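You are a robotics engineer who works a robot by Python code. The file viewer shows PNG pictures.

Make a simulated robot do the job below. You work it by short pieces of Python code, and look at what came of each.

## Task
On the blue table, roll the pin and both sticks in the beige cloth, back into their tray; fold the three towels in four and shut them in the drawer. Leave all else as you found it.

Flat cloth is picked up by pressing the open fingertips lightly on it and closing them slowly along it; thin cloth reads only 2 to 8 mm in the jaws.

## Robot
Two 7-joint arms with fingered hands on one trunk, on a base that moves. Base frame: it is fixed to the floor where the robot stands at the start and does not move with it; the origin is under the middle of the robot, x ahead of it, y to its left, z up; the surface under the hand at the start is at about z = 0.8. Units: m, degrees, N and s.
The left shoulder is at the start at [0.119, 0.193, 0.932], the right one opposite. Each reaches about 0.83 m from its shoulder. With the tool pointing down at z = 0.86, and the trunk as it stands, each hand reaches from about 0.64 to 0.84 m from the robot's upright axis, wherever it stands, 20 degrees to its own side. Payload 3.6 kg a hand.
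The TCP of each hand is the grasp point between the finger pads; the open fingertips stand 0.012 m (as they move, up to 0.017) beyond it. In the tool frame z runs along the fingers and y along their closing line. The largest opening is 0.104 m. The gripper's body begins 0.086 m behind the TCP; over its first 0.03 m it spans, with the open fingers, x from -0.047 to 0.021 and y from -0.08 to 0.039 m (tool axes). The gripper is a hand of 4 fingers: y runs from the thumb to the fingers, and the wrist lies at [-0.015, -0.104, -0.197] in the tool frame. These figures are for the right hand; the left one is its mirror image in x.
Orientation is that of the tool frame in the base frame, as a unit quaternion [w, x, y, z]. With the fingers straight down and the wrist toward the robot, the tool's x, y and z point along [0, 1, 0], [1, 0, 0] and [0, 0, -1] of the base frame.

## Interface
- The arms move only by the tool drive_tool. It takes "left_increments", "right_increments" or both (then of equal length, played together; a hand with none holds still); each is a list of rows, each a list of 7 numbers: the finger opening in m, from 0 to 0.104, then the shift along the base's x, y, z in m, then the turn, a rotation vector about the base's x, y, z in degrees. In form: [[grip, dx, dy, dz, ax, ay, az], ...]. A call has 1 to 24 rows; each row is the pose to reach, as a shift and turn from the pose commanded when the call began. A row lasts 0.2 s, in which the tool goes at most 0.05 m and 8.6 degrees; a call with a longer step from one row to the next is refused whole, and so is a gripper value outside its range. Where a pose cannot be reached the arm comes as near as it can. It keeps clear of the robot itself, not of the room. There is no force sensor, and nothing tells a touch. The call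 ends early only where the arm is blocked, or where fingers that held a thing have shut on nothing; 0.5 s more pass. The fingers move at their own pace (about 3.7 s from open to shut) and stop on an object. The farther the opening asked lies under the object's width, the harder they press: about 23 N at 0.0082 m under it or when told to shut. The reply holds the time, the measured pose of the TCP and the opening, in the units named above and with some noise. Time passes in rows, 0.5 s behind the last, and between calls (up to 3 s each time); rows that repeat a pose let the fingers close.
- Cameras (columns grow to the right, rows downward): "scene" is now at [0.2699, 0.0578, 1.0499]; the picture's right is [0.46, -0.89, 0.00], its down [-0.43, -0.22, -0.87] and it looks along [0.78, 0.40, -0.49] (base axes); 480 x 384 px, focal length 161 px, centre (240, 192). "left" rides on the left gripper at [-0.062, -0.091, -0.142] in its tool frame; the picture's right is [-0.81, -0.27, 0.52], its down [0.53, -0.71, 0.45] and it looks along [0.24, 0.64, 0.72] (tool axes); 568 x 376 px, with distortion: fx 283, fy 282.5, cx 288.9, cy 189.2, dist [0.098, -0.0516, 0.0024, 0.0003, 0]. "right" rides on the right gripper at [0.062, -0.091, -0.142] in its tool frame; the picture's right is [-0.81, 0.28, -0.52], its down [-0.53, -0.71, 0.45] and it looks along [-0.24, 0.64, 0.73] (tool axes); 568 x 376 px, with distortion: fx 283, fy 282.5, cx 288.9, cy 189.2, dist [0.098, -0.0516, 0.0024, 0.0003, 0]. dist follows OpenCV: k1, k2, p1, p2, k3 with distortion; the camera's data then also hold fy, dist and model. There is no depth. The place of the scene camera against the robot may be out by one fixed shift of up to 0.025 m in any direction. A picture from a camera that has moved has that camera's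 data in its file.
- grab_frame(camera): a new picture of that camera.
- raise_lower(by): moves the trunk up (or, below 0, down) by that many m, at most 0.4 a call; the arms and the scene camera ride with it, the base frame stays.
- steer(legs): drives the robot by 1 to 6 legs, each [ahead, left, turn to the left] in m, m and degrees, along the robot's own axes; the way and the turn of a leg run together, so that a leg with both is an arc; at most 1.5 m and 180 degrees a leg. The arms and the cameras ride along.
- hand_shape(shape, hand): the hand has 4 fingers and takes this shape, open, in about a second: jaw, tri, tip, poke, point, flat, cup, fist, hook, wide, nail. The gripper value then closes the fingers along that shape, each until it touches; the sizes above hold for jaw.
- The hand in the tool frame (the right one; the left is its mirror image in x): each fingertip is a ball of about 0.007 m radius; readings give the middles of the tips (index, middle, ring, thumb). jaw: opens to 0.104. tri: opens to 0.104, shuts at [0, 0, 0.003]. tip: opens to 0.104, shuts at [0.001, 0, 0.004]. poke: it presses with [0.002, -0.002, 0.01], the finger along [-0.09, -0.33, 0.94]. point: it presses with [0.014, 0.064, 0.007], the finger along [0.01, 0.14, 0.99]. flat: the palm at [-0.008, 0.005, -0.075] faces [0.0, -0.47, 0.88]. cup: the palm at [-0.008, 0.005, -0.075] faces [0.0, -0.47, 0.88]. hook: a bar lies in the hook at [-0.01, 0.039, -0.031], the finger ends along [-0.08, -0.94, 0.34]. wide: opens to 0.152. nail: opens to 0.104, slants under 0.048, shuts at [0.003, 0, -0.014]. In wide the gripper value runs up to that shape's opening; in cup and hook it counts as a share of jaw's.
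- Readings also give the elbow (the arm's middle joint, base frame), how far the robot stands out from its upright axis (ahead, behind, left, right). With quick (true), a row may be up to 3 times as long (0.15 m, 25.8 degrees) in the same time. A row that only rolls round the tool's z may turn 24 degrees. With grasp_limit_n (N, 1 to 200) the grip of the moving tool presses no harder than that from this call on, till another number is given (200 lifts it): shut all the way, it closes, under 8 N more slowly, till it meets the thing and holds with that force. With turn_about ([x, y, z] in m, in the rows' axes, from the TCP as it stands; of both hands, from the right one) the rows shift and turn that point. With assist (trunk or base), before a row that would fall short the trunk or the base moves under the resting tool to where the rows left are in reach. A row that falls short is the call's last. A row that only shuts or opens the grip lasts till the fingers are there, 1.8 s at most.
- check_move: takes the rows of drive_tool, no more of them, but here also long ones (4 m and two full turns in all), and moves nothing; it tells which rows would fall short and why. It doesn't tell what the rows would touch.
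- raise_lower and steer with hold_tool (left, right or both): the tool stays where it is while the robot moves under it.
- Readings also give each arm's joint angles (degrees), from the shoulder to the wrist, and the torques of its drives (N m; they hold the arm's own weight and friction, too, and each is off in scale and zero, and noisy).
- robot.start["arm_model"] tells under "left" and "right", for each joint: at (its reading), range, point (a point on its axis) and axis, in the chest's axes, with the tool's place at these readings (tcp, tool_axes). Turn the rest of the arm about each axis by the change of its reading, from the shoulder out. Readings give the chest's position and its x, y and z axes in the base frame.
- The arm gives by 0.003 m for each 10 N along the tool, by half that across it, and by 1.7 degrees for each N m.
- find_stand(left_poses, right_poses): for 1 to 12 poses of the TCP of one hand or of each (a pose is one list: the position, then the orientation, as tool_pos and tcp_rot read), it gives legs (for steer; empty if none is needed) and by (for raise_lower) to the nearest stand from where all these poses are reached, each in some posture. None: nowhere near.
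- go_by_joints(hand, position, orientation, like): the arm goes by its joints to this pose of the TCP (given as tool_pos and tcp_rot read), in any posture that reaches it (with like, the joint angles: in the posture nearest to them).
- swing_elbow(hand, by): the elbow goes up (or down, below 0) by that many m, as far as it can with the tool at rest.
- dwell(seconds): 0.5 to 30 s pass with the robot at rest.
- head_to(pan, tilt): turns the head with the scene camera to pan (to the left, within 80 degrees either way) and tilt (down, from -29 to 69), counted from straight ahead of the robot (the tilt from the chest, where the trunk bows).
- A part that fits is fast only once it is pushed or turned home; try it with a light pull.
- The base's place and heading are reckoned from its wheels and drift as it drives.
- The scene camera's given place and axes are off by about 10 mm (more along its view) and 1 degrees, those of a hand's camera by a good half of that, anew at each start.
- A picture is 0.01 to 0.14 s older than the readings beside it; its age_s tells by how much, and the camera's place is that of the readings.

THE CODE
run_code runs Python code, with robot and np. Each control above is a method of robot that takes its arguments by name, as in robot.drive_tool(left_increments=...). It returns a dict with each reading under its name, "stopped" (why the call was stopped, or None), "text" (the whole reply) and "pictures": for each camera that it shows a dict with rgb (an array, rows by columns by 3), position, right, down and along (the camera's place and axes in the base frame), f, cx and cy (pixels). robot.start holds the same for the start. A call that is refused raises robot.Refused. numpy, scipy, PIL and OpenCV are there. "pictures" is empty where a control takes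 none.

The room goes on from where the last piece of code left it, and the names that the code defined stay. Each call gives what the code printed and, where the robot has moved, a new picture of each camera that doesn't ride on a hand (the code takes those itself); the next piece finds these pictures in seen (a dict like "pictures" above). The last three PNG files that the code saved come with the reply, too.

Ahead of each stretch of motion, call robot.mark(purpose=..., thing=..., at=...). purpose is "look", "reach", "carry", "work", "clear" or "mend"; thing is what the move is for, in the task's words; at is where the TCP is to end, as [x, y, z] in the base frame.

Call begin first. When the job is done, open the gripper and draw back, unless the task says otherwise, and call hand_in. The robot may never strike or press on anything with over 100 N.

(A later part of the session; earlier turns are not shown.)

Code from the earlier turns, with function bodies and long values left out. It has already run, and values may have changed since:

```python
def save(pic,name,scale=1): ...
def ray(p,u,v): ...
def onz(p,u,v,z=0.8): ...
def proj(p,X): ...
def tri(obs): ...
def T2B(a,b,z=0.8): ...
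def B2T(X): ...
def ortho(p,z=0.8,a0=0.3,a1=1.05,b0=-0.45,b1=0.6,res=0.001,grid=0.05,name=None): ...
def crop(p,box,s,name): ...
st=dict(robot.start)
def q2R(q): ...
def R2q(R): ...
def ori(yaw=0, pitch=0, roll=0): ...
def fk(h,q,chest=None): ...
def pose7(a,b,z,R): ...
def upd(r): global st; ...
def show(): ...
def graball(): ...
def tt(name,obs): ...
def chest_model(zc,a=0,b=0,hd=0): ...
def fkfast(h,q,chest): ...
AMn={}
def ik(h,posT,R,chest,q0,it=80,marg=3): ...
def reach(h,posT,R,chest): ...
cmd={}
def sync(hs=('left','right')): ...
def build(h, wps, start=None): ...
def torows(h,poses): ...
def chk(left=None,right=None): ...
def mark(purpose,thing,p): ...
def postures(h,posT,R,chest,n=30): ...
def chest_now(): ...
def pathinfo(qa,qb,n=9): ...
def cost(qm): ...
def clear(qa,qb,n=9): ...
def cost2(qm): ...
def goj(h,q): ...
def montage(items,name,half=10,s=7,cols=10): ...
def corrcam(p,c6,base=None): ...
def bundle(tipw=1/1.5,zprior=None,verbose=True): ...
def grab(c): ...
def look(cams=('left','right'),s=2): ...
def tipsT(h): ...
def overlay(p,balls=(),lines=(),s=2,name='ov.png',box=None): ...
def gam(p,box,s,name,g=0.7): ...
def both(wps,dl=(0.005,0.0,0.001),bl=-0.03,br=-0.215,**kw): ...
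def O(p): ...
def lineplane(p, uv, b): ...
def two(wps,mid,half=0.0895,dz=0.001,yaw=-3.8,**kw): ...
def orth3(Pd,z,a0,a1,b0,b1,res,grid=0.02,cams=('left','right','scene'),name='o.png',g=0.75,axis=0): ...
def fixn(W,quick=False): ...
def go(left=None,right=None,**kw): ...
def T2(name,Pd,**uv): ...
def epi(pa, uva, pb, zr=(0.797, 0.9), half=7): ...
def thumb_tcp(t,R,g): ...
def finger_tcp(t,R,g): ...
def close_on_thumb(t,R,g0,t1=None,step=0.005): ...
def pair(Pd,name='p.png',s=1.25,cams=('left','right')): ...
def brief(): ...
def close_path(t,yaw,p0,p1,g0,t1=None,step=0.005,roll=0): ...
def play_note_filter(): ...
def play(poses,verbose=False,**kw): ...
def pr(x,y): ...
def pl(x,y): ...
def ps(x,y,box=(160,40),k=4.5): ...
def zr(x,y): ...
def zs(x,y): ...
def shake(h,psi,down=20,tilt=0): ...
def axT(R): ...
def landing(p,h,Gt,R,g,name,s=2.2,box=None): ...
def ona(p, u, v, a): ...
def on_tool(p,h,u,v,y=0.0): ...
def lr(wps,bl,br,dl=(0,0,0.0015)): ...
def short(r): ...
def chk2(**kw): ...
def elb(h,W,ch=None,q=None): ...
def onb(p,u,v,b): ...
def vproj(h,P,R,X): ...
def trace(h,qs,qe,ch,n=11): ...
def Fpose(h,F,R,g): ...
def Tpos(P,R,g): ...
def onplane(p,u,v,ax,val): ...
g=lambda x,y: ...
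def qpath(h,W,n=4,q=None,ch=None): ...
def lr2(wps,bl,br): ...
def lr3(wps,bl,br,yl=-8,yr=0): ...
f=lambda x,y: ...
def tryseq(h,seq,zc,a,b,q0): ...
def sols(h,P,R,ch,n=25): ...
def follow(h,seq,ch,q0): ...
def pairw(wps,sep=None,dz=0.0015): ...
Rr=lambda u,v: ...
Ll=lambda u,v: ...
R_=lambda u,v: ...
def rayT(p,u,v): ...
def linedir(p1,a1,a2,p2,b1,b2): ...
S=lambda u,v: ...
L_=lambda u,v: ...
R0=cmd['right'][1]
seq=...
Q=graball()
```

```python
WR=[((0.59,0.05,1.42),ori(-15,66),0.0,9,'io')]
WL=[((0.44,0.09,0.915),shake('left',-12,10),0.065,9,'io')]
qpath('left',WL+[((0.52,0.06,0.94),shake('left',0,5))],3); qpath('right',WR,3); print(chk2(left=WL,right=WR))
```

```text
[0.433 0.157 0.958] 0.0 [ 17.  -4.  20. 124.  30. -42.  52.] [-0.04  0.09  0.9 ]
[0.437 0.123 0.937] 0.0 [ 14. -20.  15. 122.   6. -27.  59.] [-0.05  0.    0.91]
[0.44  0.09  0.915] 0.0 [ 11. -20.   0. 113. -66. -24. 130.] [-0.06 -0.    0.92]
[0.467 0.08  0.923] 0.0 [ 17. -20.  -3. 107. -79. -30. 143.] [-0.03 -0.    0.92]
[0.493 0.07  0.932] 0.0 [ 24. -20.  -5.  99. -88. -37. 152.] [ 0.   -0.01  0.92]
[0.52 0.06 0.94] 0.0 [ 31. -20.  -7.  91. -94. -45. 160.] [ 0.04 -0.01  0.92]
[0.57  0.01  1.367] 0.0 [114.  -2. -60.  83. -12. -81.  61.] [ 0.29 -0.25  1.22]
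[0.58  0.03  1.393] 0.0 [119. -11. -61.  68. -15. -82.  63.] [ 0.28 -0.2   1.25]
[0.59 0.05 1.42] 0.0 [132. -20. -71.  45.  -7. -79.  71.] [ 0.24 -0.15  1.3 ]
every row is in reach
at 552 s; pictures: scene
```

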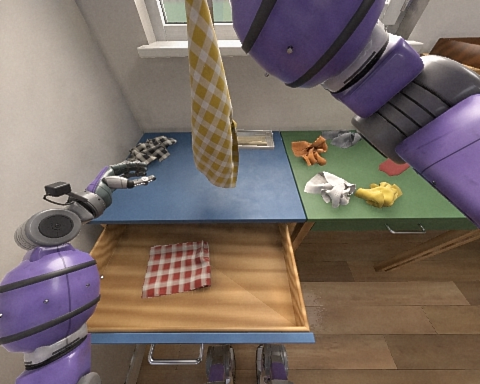

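```python
print(AMn['left']['lo'],AMn['left']['hi']); ch=chest_now()
for yaw in (-20,-35,-50):
  for a,b in ((0.56,0.0),(0.54,-0.03),(0.50,-0.03),(0.50,0.03)):
    for pit in (62,75):
        q,e,el=ik('right',(a,b,1.385),ori(yaw,pit),ch,st['right_joint angles']); print(yaw,a,b,pit,round(e,3),q.round())
for psi in (-35,-25,-15):
  for dn in (0,15):
    q=np.array(st['left_joint angles'])
    for t in np.linspace(0,1,6):
        q,e,el=ik('left',np.array((0.43,0.19,0.98))*(1-t)+t*np.array((0.49,0.04,0.905)),shake('left',-50+(psi+50)*t,18+(dn-18)*t),ch,q)
    print('L',psi,dn,round(e,3),q.round(),el.round(2))
```

```text
[ -66.  -23. -147.    2. -164. -115. -172.] [170. 147. 147. 144. 164. 115. 172.]
-20 0.56 0.0 62 0.0 [120. -13. -62.  67. -18. -95.  62.]
-20 0.56 0.0 75 0.0 [116. -10. -68.  71. -30. -91.  66.]
-20 0.54 -0.03 62 0.0 [ 119.   -6.  -62.   79.  -17. -100.   59.]
-20 0.54 -0.03 75 0.0 [115.  -3. -67.  83. -29. -96.  63.]
-20 0.5 -0.03 62 0.0 [ 119.   -6.  -62.   88.  -17. -108.   57.]
-20 0.5 -0.03 75 0.0 [ 115.   -3.  -68.   92.  -29. -103.   59.]
-20 0.5 0.03 62 0.0 [ 121.  -16.  -63.   74.  -18. -105.   60.]
-20 0.5 0.03 75 0.0 [ 117.  -13.  -69.   78.  -30. -102.   62.]
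-35 0.56 0.0 62 0.008 [ 138.  -20.  -90.   46.   11. -101.   79.]
-35 0.56 0.0 75 0.001 [ 132.  -20.  -90.   48.   -8. -101.   78.]
-35 0.54 -0.03 62 0.0 [ 123.  -17.  -64.   59.  -23. -106.   61.]
-35 0.54 -0.03 75 0.0 [ 119.  -13.  -70.   65.  -33. -104.   63.]
-35 0.5 -0.03 62 0.0 [ 118.  -17.  -58.   70.  -34. -112.   52.]
-35 0.5 -0.03 75 0.0 [ 119.  -12.  -72.   75.  -33. -111.   59.]
-35 0.5 0.03 62 0.015 [ 145.  -20.  -95.   57.   22. -111.   84.]
-35 0.5 0.03 75 0.007 [ 133.  -20.  -88.   61.   -9. -112.   75.]
-50 0.56 0.0 62 0.056 [ 132.  -20.  -81.   45.   -6. -110.   72.]
-50 0.56 0.0 75 0.053 [ 133.  -20.  -97.   45.   -4. -110.   76.]
-50 0.54 -0.03 62 0.027 [ 135.  -20.  -85.   44.    1. -112.   73.]
-50 0.54 -0.03 75 0.02 [ 134.  -20.  -95.   46.   -5. -112.   75.]
-50 0.5 -0.03 62 0.034 [ 119.  -20.  -59.   59.  -39. -112.   53.]
-50 0.5 -0.03 75 0.013 [ 118.  -20.  -68.   58.  -45. -112.   55.]
-50 0.5 0.03 62 0.06 [ 149.  -20. -103.   56.   31. -112.   86.]
-50 0.5 0.03 75 0.052 [ 124.  -20.  -78.   59.  -30. -112.   62.]
L -35 0 0.0 [ 20. -12.   4.  98.  43.  -5.  36.] [-0.02  0.04  0.9 ]
L -35 15 0.0 [ 22. -20.   9. 108.   9. -26.  53.] [-0.01  0.    0.91]
L -25 0 0.0 [ 20. -20.   5.  97.  75.   4.  -5.] [-0.02 -0.    0.92]
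L -25 15 0.0 [ 20. -20.   2. 106. -33. -23.  93.] [-0.02 -0.    0.92]
L -15 0 0.006 [ 21.  -9. -12.  96. -90. -33. 169.] [-0.01  0.05  0.9 ]
L -15 15 0.0 [ 21. -20.  -4. 103. -66. -31. 126.] [-0.01 -0.01  0.92]
at 552 s; pictures: none, as the robot has not moved
```

```python
WR=[((0.545,-0.02,1.39),ori(-32,70),0.0,8,'io')]
WL=[((0.40,0.075,0.90),shake('left',-24,16),0.065,8,'io')]
qpath('left',WL,2); qpath('right',WR,1); print(chk2(left=WL,right=WR))
mark('reach','yellow towel corner',(0.40,0.075,0.90))
go(left=WL,right=WR); upd(robot.dwell(seconds=0.6)); show()
Q=graball(); gam(Q['scene'],(130,80,270,220),7,'s.png',0.7); gam(Q['left'],(200,0,568,376),2.8,'l.png',0.7)
```

```text
[0.415 0.132 0.94 ] 0.0 [ 12.  -8.  18. 126.  26. -41.  51.] [-0.06  0.07  0.9 ]
[0.4   0.075 0.9  ] 0.0 [  3. -20.   4. 122. -18. -21.  81.] [-0.1  -0.    0.93]
[ 0.545 -0.02   1.39 ] 0.0 [ 121.  -15.  -67.   63.  -28. -102.   63.] [ 0.27 -0.17  1.26]
every row is in reach
left pos [0.3998 0.0749 0.9023] ypr [ 65.9  -0.2 -73.7] gap 0.0643 elbow [-0.086   0.1681  0.91  ] q [7.8, 13.7, -18.4, 122.6, -49.0, -44.3, 136.8]
right pos [ 0.5453 -0.0207  1.3913] ypr [-31.7  69.8  -0. ] gap 0.0 elbow [ 0.2636 -0.1847  1.292 ] q [129.2, -12.5, -79.4, 62.8, -11.7, -104.7, 71.3]
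robot [-0.0828 -0.0924] 0.6 chest [-0.042  -0.0896  1.2184] bow 24.3 travel [-0.44, 0.096] out [0.65, 0.26, 0.32, 0.26] head [0.0, 50.0] t 557.1 stopped None
at 557 s; pictures: scene, s.png, l.png
```

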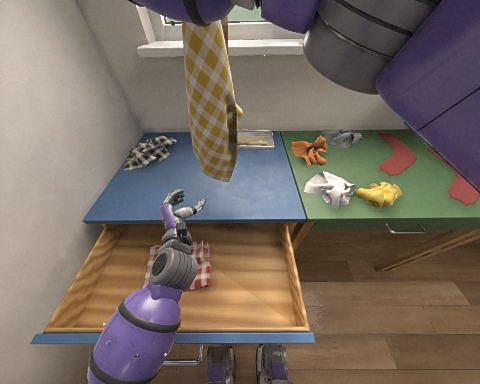

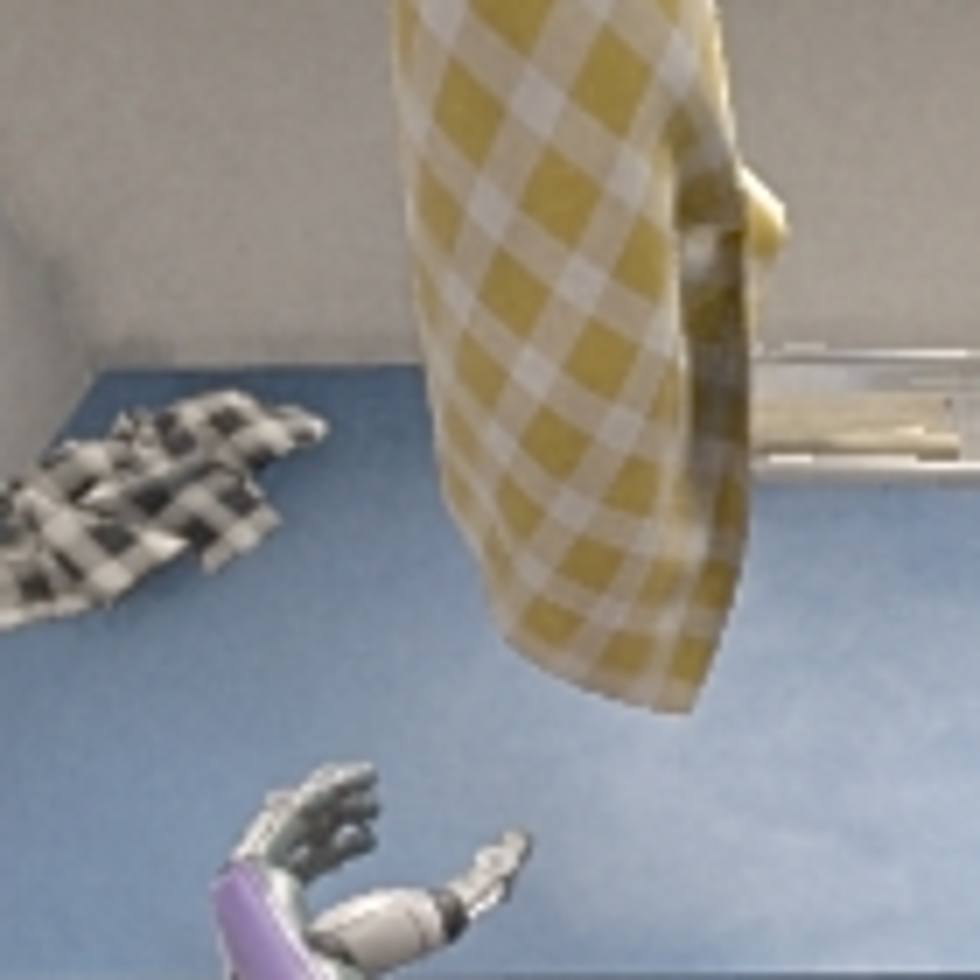

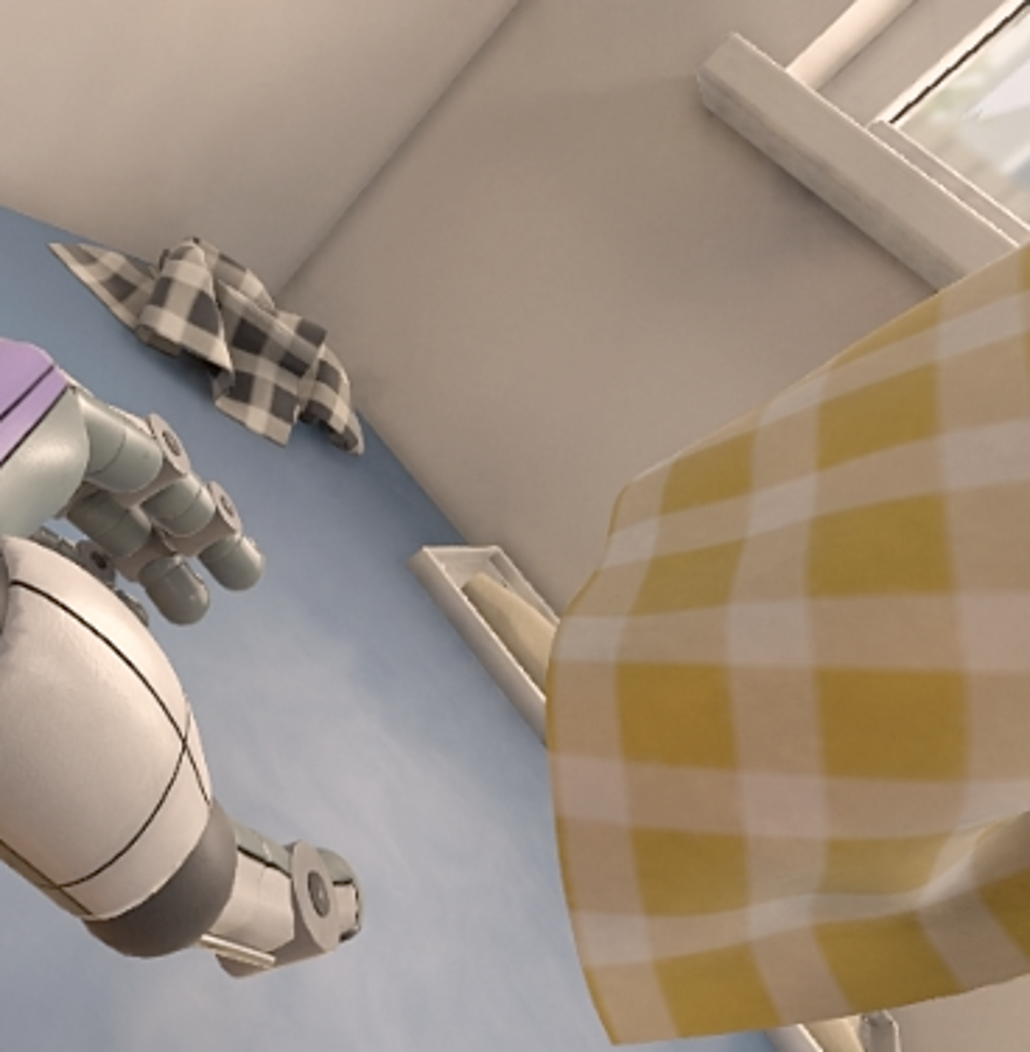

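```python
Q=graball(); gam(Q['scene'],(130,80,270,220),7,'s.png',0.7); gam(Q['left'],(200,0,568,376),2.8,'l.png',0.7); gam(Q['right'],(0,100,468,376),2,'r.png',0.7)
```

```text
at 557 s; pictures: s.png, l.png, r.png
```

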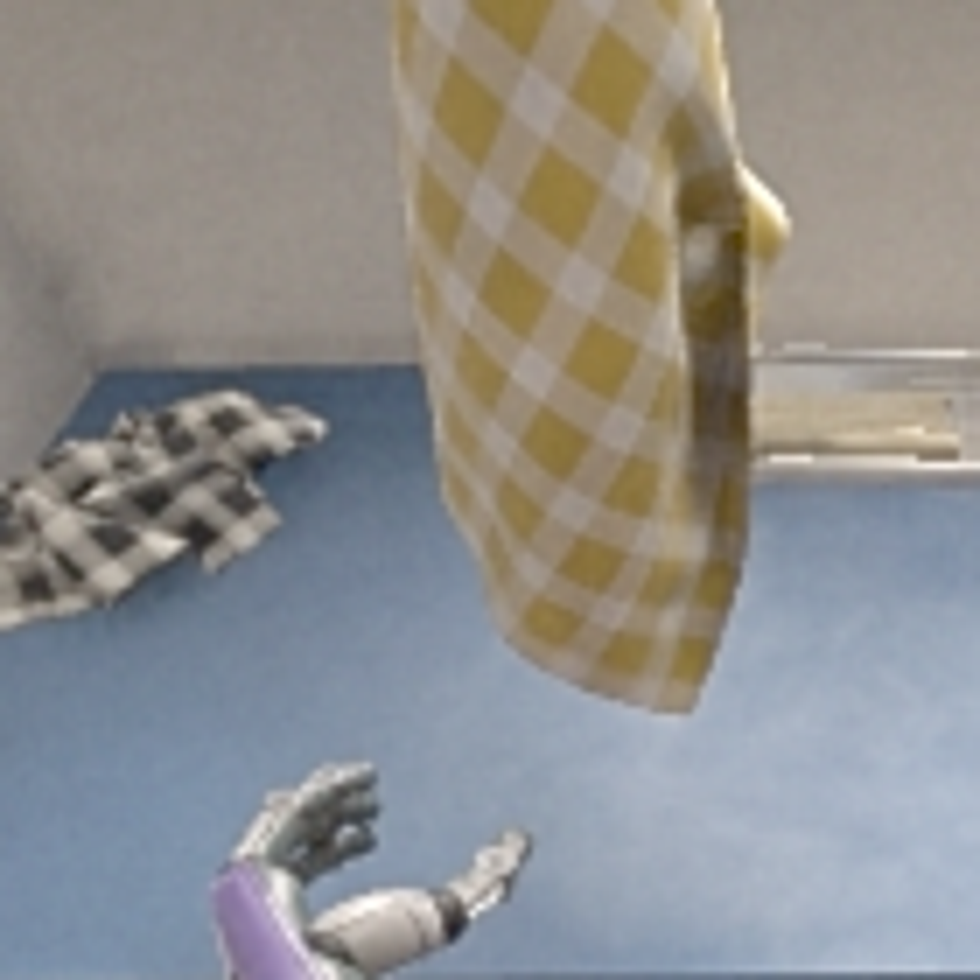

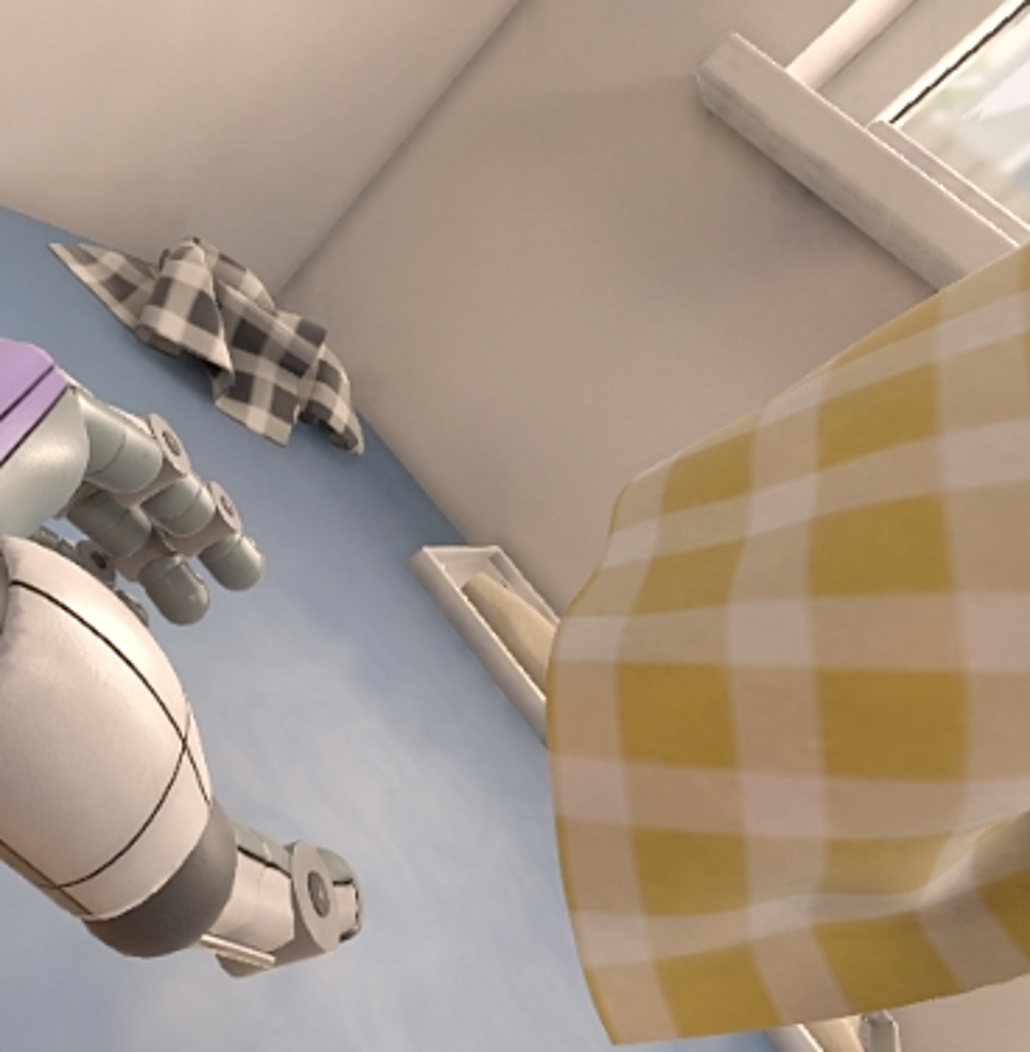

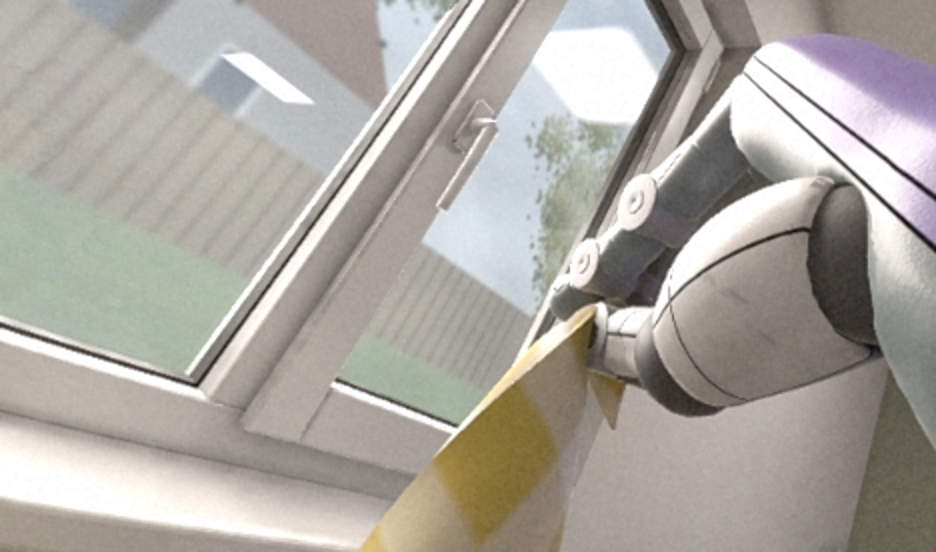

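```python
S=lambda u,v:(Q['scene'],130+u/7,80+v/7); L_=lambda u,v:(Q['left'],200+u/2.8,v/2.8)
D=tt('D',[S(693,712),L_(610,1043)])
tt('short1',[S(503,635),L_(550,680)]); tt('short2',[S(443,495),L_(620,492)])
tt('sq1',[S(690,665),L_(705,995)]); tt('sq2',[S(628,655),L_(688,872)]); tt('sq3',[S(550,622),L_(675,712)]); tt('sq4',[S(715,585),L_(865,965)]); tt('sq5',[S(662,570),L_(855,850)]); tt('sq6',[S(592,560),L_(885,720)])
```

```text
D [ 0.487  -0.0383  0.8784] [0.0013 0.0013]
short1 [0.4861 0.0456 0.9317] [0.0014 0.0014]
short2 [0.5449 0.0776 0.9704] [0.0013 0.0013]
sq1 [ 0.4917 -0.0385  0.9067] [0.0013 0.0013]
sq2 [ 0.478  -0.0103  0.9279] [0.0025 0.0025]
sq3 [0.4733 0.0217 0.9527] [0.0021 0.0021]
sq4 [ 0.5124 -0.0527  0.9386] [0.0004 0.0004]
sq5 [ 0.5038 -0.028   0.9565] [0.0019 0.0019]
sq6 [ 0.4772 -0.001   0.9842] [0.0024 0.0024]
at 557 s; pictures: none, as the robot has not moved
```

```python
WR=[((0.47,0.04,1.375),ori(-10,60),0.0,4,'i'),((0.415,0.075,1.33),ori(12,48),0.0,4,''),((0.41,0.08,1.275),ori(15,45),0.0,4,'o')]
WL=[((0.34,0.13,0.92),shake('left',-30,35,tilt=0),0.06,4,'i'),((0.29,0.14,0.89),ori(25,30,-25),0.06,4,''),((0.27,0.11,0.85),ori(8,45),0.06,4,'o')]
qpath('left',WL+[((0.365,0.06,0.80),ori(10,52))],2); qpath('right',WR+[((0.54,0.02,1.19),ori(10,45))],1); print(chk2(left=WL,right=WR))
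```

```text
[0.37  0.103 0.91 ] 0.0 [  5.  24. -16. 133. -34. -54. 125.] [-0.1   0.22  0.93]
[0.34 0.13 0.92] 0.004 [  2.  33. -11. 141. -19. -63. 117.] [-0.1   0.27  0.96]
[0.315 0.135 0.905] 0.007 [ -3.  37. -15. 141. -31. -60. 108.] [-0.12  0.29  0.97]
[0.29 0.14 0.89] 0.007 [ -8.  41. -18. 141. -43. -59.  99.] [-0.13  0.3   0.99]
[0.28  0.125 0.87 ] 0.0 [-10.  40. -24. 137. -59. -56.  96.] [-0.14  0.29  0.99]
[0.27 0.11 0.85] 0.0 [-10.  39. -29. 130. -76. -52.  95.] [-0.15  0.29  0.99]
[0.318 0.085 0.825] 0.0 [  1.  31. -33. 118. -81. -50.  97.] [-0.11  0.25  0.95]
[0.365 0.06  0.8  ] 0.0 [ 11.  23. -36. 105. -88. -50. 103.] [-0.07  0.21  0.92]
[0.47  0.04  1.375] 0.0 [ 127.   -8.  -70.   88.   -2. -108.   68.] [ 0.27 -0.21  1.29]
[0.415 0.075 1.33 ] 0.0 [ 119.   -5.  -61.  105.   12. -103.   64.] [ 0.28 -0.23  1.25]
[0.41  0.08  1.275] 0.0 [ 113.   -3.  -64.  110.   12. -102.   66.] [ 0.29 -0.24  1.22]
[0.54 0.02 1.19] 0.0 [104.   9. -70.  98.   4. -80.  68.] [ 0.29 -0.3   1.16]
every row is in reach
at 557 s; pictures: scene
```

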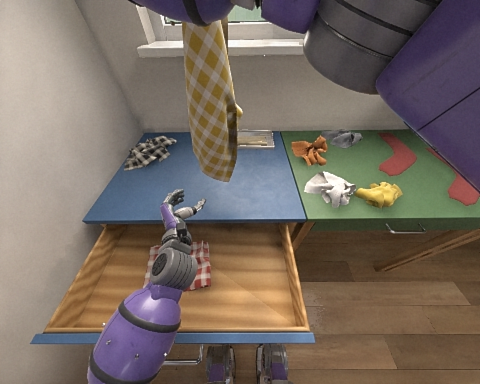

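```python
WL=[((0.345,0.14,0.90),shake('left',-30,35,tilt=0),0.06,4,'i'),((0.295,0.16,0.875),ori(20,30,-25),0.06,4,''),((0.275,0.14,0.845),ori(3,45),0.06,4,'o')]
mark('carry','yellow towel corner',(0.41,0.08,1.275))
go(left=WL,right=WR); show()
Q=graball(); gam(Q['scene'],(110,110,270,270),6,'s.png',0.7); gam(Q['left'],(200,0,568,376),2.5,'l.png',0.7)
```

```text
left pos [0.2751 0.1403 0.847 ] ypr [ 3.1 44.7 -0.2] gap 0.0595 elbow [-0.1386  0.325   1.019 ] q [-13.0, 47.6, -23.3, 129.1, -75.7, -46.5, 104.5]
right pos [0.4101 0.0792 1.2761] ypr [15.3 44.8 -0.2] gap 0.0 elbow [ 0.2701 -0.2727  1.322 ] q [134.7, 4.0, -81.8, 109.5, 30.4, -92.8, 88.2]
robot [-0.0828 -0.0925] 0.6 chest [-0.0419 -0.0896  1.2178] bow 24.4 travel [-0.44, 0.096] out [0.52, 0.26, 0.49, 0.26] head [0.0, 50.0] t 561.1 stopped None
at 562 s; pictures: scene, s.png, l.png
```

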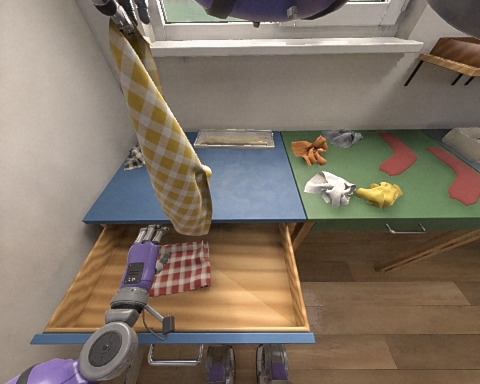

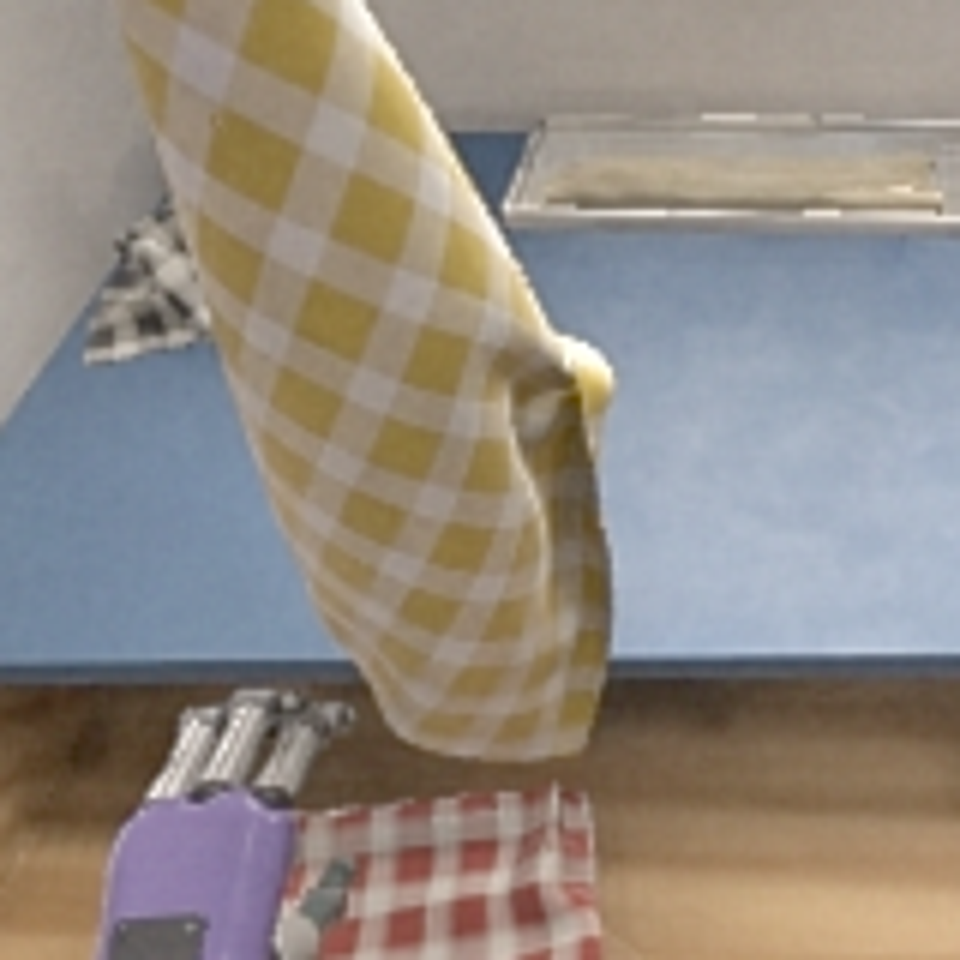

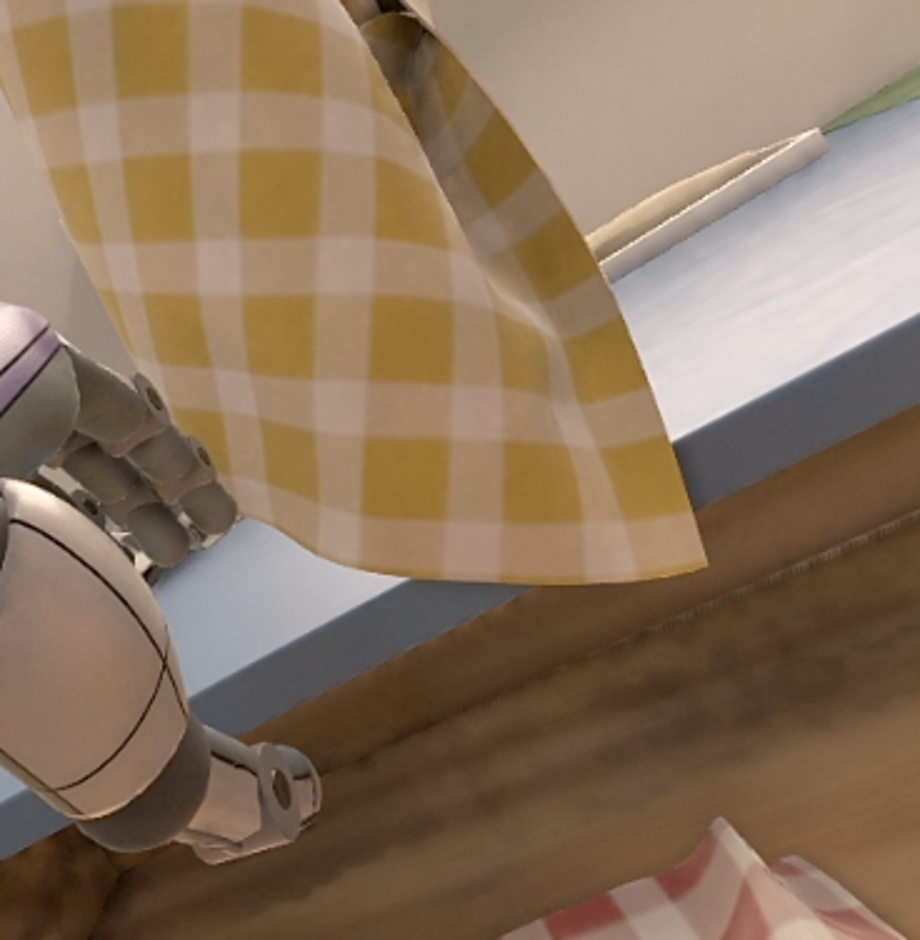

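```python
S=lambda u,v:(Q['scene'],110+u/6,110+v/6); L_=lambda u,v:(Q['left'],200+u/2.5,v/2.5)
D=tt('D',[S(586,750),L_(707,567)]); tt('snag',[S(578,385),L_(405,20)])
mark('carry','yellow towel corner',(0.535,0.04,1.20))
WR=[((0.45,0.07,1.262),ori(14,45),0.0,3,'i'),((0.50,0.052,1.232),ori(12,45),0.0,3,''),((0.53,0.04,1.20),ori(10,45),0.0,3,'o')]
go(right=WR); brief()
Q=graball(); gam(Q['scene'],(150,90,290,250),6.5,'s.png',0.7); gam(Q['left'],(250,0,568,376),3,'l.png',0.7)
```

```text
D [0.3307 0.0357 0.7821] [0.001 0.001]
snag [0.4223 0.0132 0.9745] [0.0035 0.0035]
left [0.2752 0.1403 0.8476] gap 0.0595 err [0.2 0.3 2.6] elb [-0.14  0.33  1.02]
right [0.5299 0.0407 1.2012] gap 0.0 err [-0.1  0.7  1.2] elb [ 0.29 -0.3   1.26]
at 566 s; pictures: scene, s.png, l.png
```

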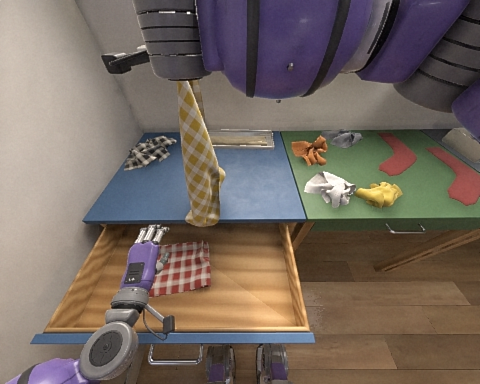

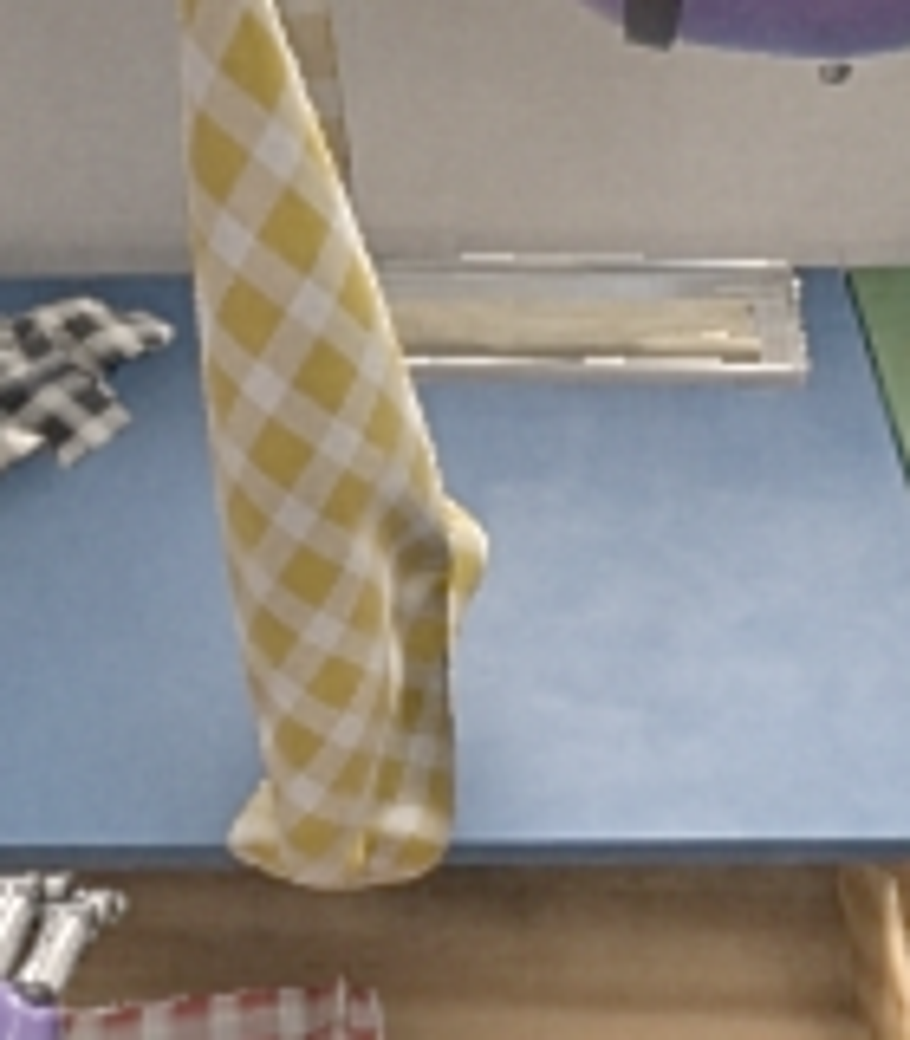

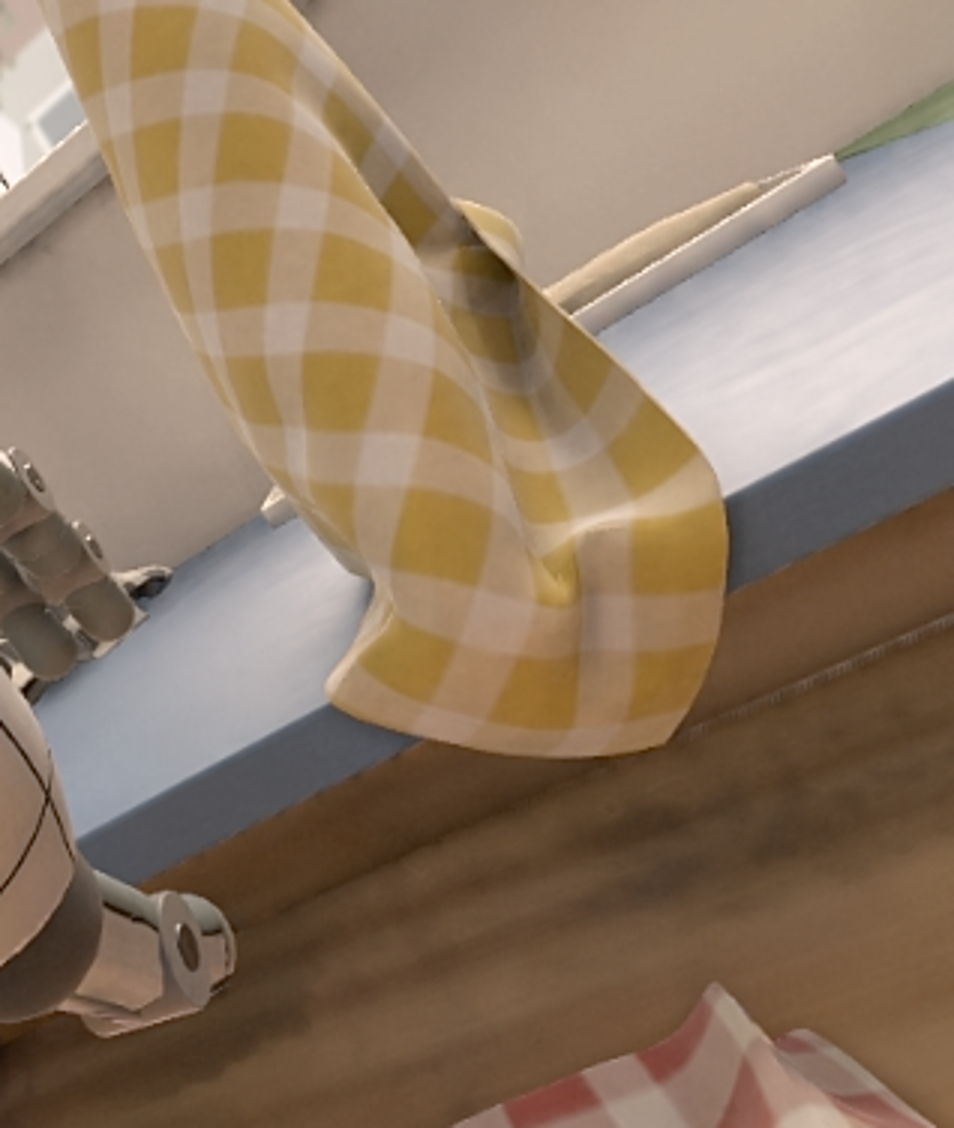

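```python
mark('reach','yellow towel corner',(0.30,0.06,0.815))
go(right=[((0.625,0.01,1.175),ori(8,45),0.0,6,'io')],left=[((0.30,0.065,0.815),ori(5,50),0.06,6,'io')]); brief()
Q=graball(); gam(Q['scene'],(150,90,290,250),6.5,'s.png',0.7); gam(Q['left'],(200,0,568,376),3,'l.png',0.7)
```

```text
left [0.3004 0.0654 0.8177] gap 0.0595 err [0.4 0.4 2.7] elb [-0.13  0.24  0.95]
right [0.6247 0.0101 1.1762] gap 0.0 err [-0.3  0.1  1.2] elb [ 0.29 -0.29  1.25]
at 568 s; pictures: scene, s.png, l.png
```

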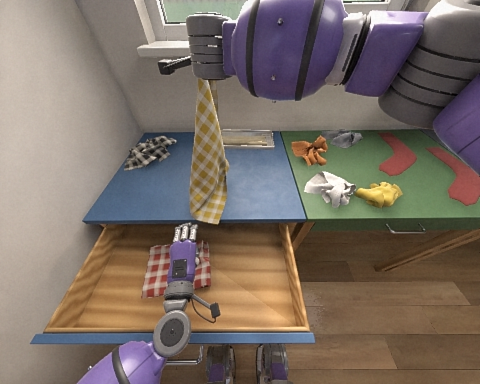

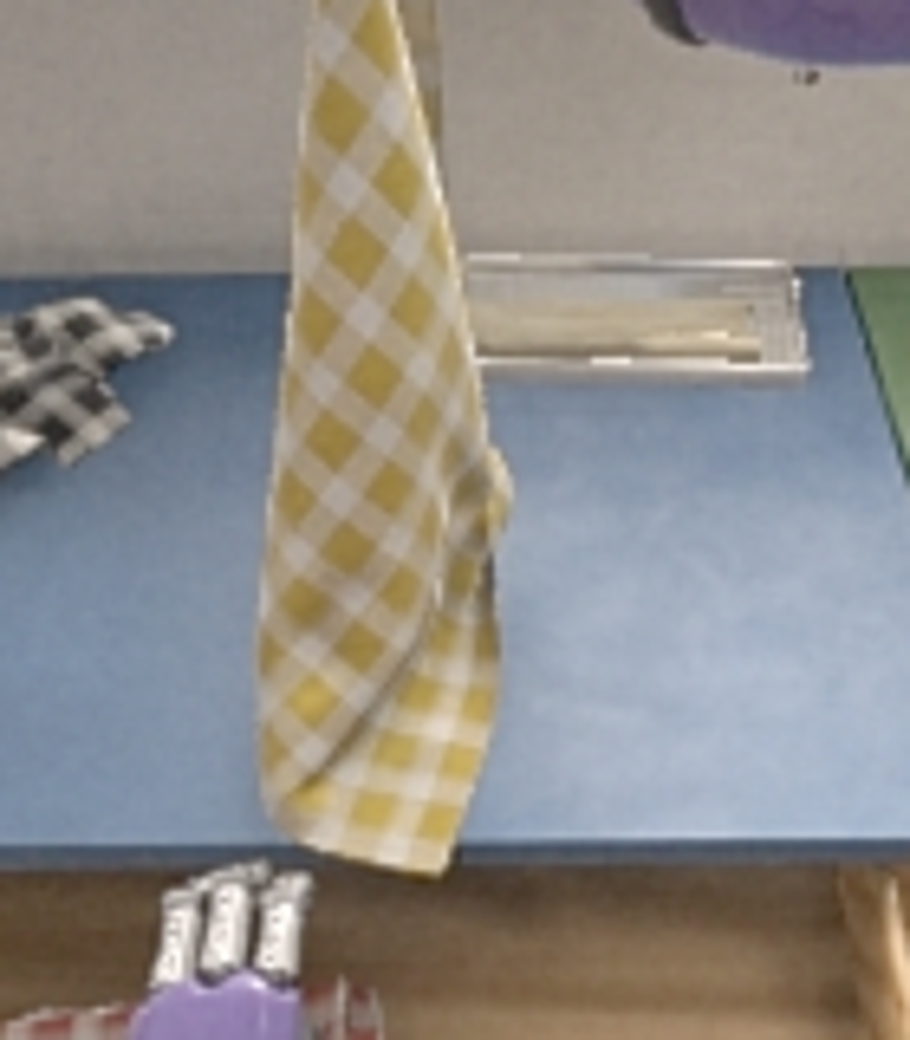

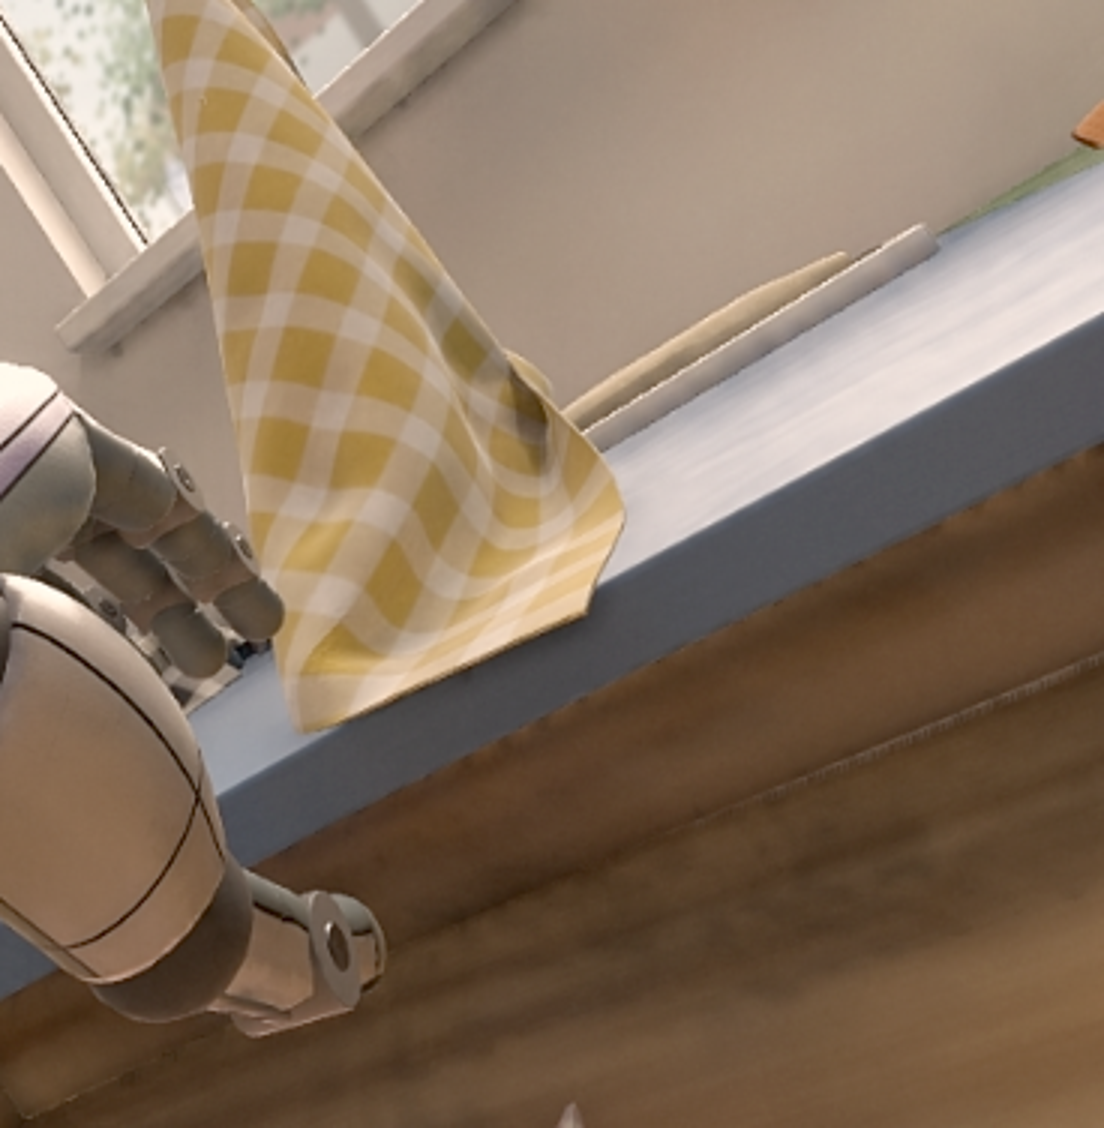

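```python
S=lambda u,v:(Q['scene'],150+u/6.5,90+v/6.5); L_=lambda u,v:(Q['left'],200+u/3,v/3)
D=tt('D',[S(443,876),L_(586,612)]); tt('s',[S(275,825),L_(305,730)])
for nm,pt in dict(D=S(443,876),short=S(310,850),long=S(490,740),long2=S(497,680)).items(): print(nm,B2T(onz(*pt,0.803)).round(3))
print(B2T(onz(*S(600,843),0.80)).round(3), [onplane(*L_(700,535),2,0.80).round(3), ona(*L_(700,535),0.379).round(3)])
```

```text
D [0.3584 0.0009 0.8003] [0.0017 0.0017]
s [0.3894 0.0936 0.803 ] [0.0012 0.0012]
D [ 0.357 -0.001  0.803]
short [0.374 0.071 0.803]
long [ 0.444 -0.022  0.803]
long2 [ 0.488 -0.024  0.803]
[ 0.376 -0.084  0.8  ] [array([ 0.378, -0.029,  0.8  ]), array([ 0.379, -0.029,  0.8  ])]
at 568 s; pictures: none, as the robot has not moved
```

```python
RL=ori(14,50)
def Fw(h,F,R,g,n,e=''): return (Fpose(h,F,R,g),R,g,n,e)
WL=[Fw('left',(0.375,0.022,0.835),RL,0.045,4,'i'),Fw('left',(0.391,0.009,0.816),RL,0.04,2,''),Fw('left',(0.391,0.009,0.8055),RL,0.036,2,''),Fw('left',(0.383,0.009,0.8055),RL,0.024,2,'g'),Fw('left',(0.378,0.009,0.8055),RL,0.010,3,'g'),Fw('left',(0.377,0.009,0.8055),RL,0.0,2,'g'),Fw('left',(0.377,0.009,0.8055),RL,0.0,2,'')]
mark('reach','yellow towel corner',WL[-1][0])
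go(left=WL,grasp_limit_n=14); brief(); print(tipsT('left').round(3))
Q=graball(); gam(Q['scene'],(150,150,290,270),7,'s.png',0.7); gam(Q['left'],(200,100,468,376),3.5,'l.png',0.7)
```

```text
left [0.3683 0.0126 0.808 ] gap 0.0 err [ 0.1 -0.4  5.3] elb [-0.07  0.15  0.9 ]
right [0.6245 0.0098 1.1762] gap 0.0 err [-0.5 -0.2  1.2] elb [ 0.29 -0.3   1.25]
[[0.377 0.007 0.808]
 [0.373 0.026 0.808]
 [0.362 0.04  0.808]
 [0.368 0.013 0.8  ]]
at 573 s; pictures: scene, s.png, l.png
```

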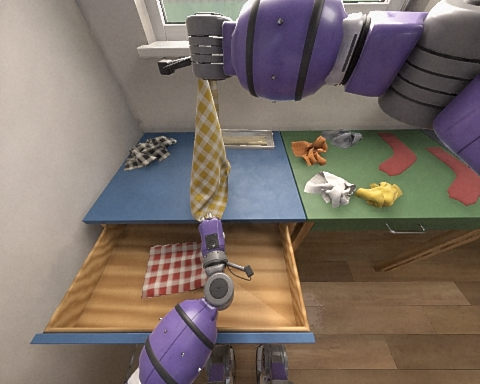

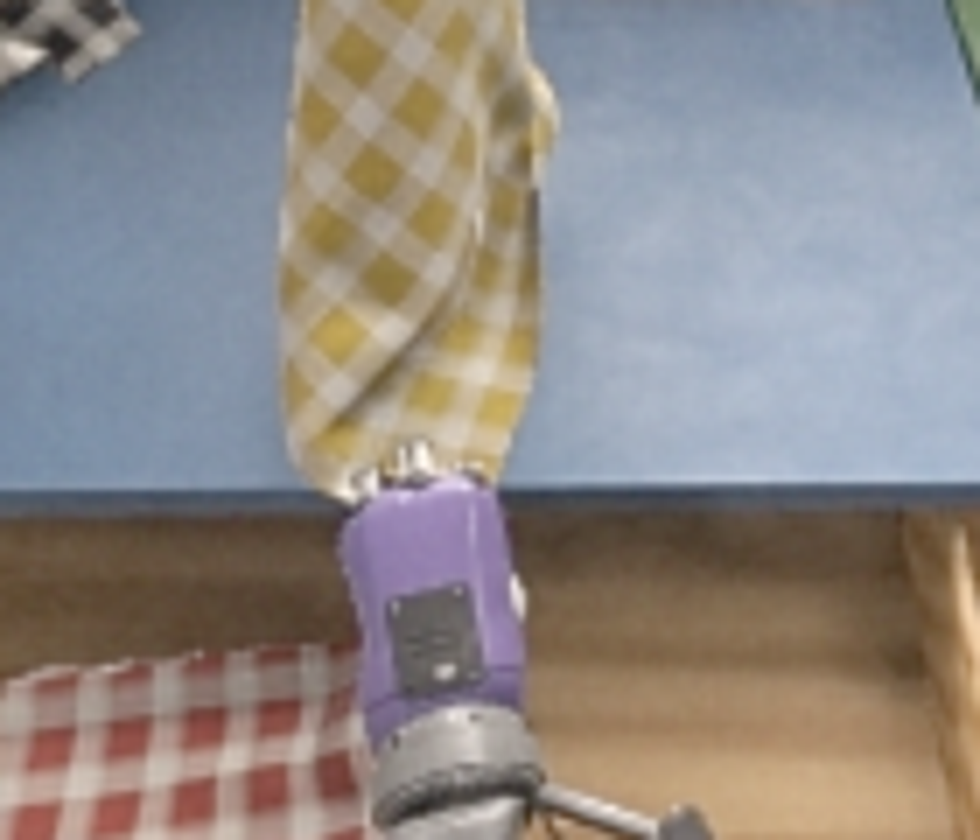

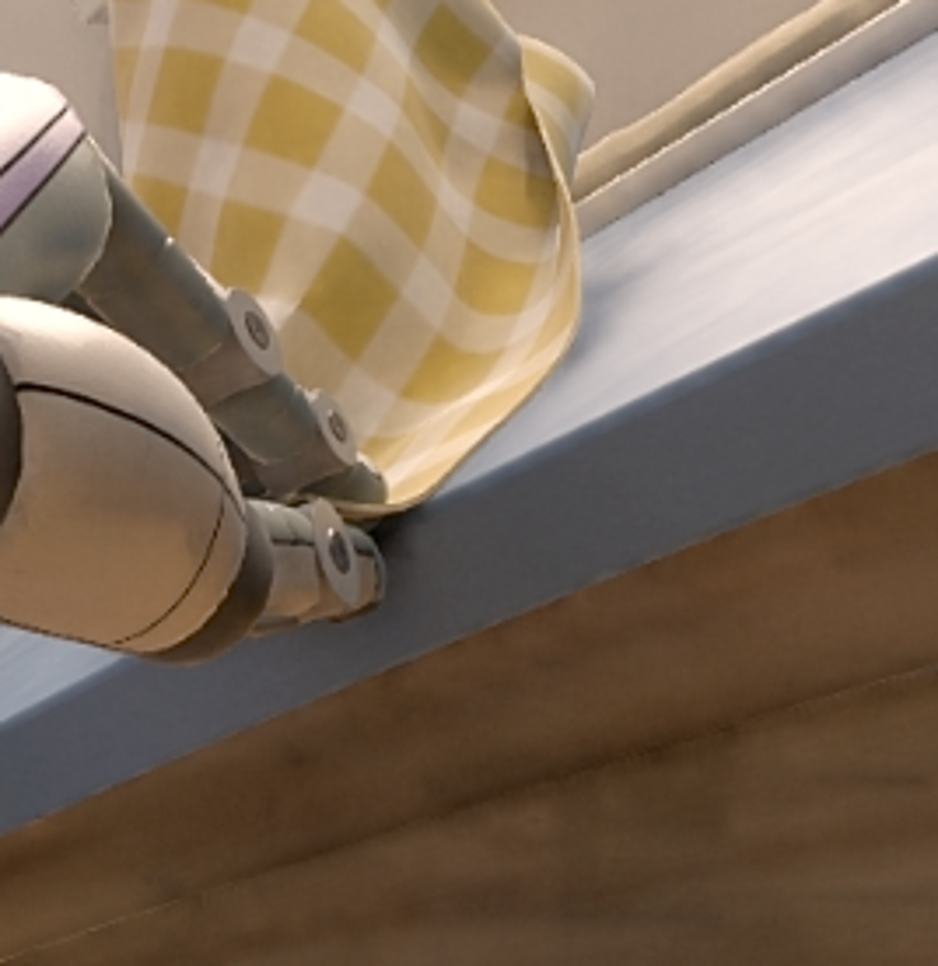

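```python
Lp=[(0.37,0.03,0.85),(0.41,0.11,0.96),(0.47,0.18,1.07),(0.50,0.22,1.14)]
rel=[(0.27,-0.06,0.34),(0.25,-0.25,0.25),(0.11,-0.41,0.10),(0,-0.46,0)]
WL=[(Lp[0],ori(10,48),0.0,3,'i'),(Lp[1],ori(-8,42),0.0,4,''),(Lp[2],ori(-22,38),0.0,4,''),(Lp[3],ori(-28,35),0.0,3,'o')]
WR=[(np.array(p)+r,ori(y,pt),0.0,w[3],w[4]) for p,r,y,pt,w in zip(Lp,rel,(8,10,12,12),(45,44,40,35),WL)]
print(elb('left',WL),elb('right',WR))
mark('work','yellow towel',Lp[-1])
go(left=WL,right=WR); brief()
Q=graball(); gam(Q['scene'],(90,20,390,220),4,'s.png',0.7); pair(Q)
```

```text
[(0.0, 0.17, 116), (0.0, 0.34, 133), (0.0, 0.41, 118), (0.0, 0.4, 102)] [(0.0, -0.32, 78), (0.0, -0.41, 82), (0.0, -0.51, 106), (0.0, -0.54, 124)]
left [0.4995 0.2194 1.1427] gap 0.0 err [-0.5 -0.6  2.7] elb [0.06 0.4  1.17]
right [ 0.5001 -0.2397  1.141 ] gap 0.0 err [0.1 0.3 1. ] elb [ 0.15 -0.54  1.24]
at 578 s; pictures: scene, s.png, p.png
```

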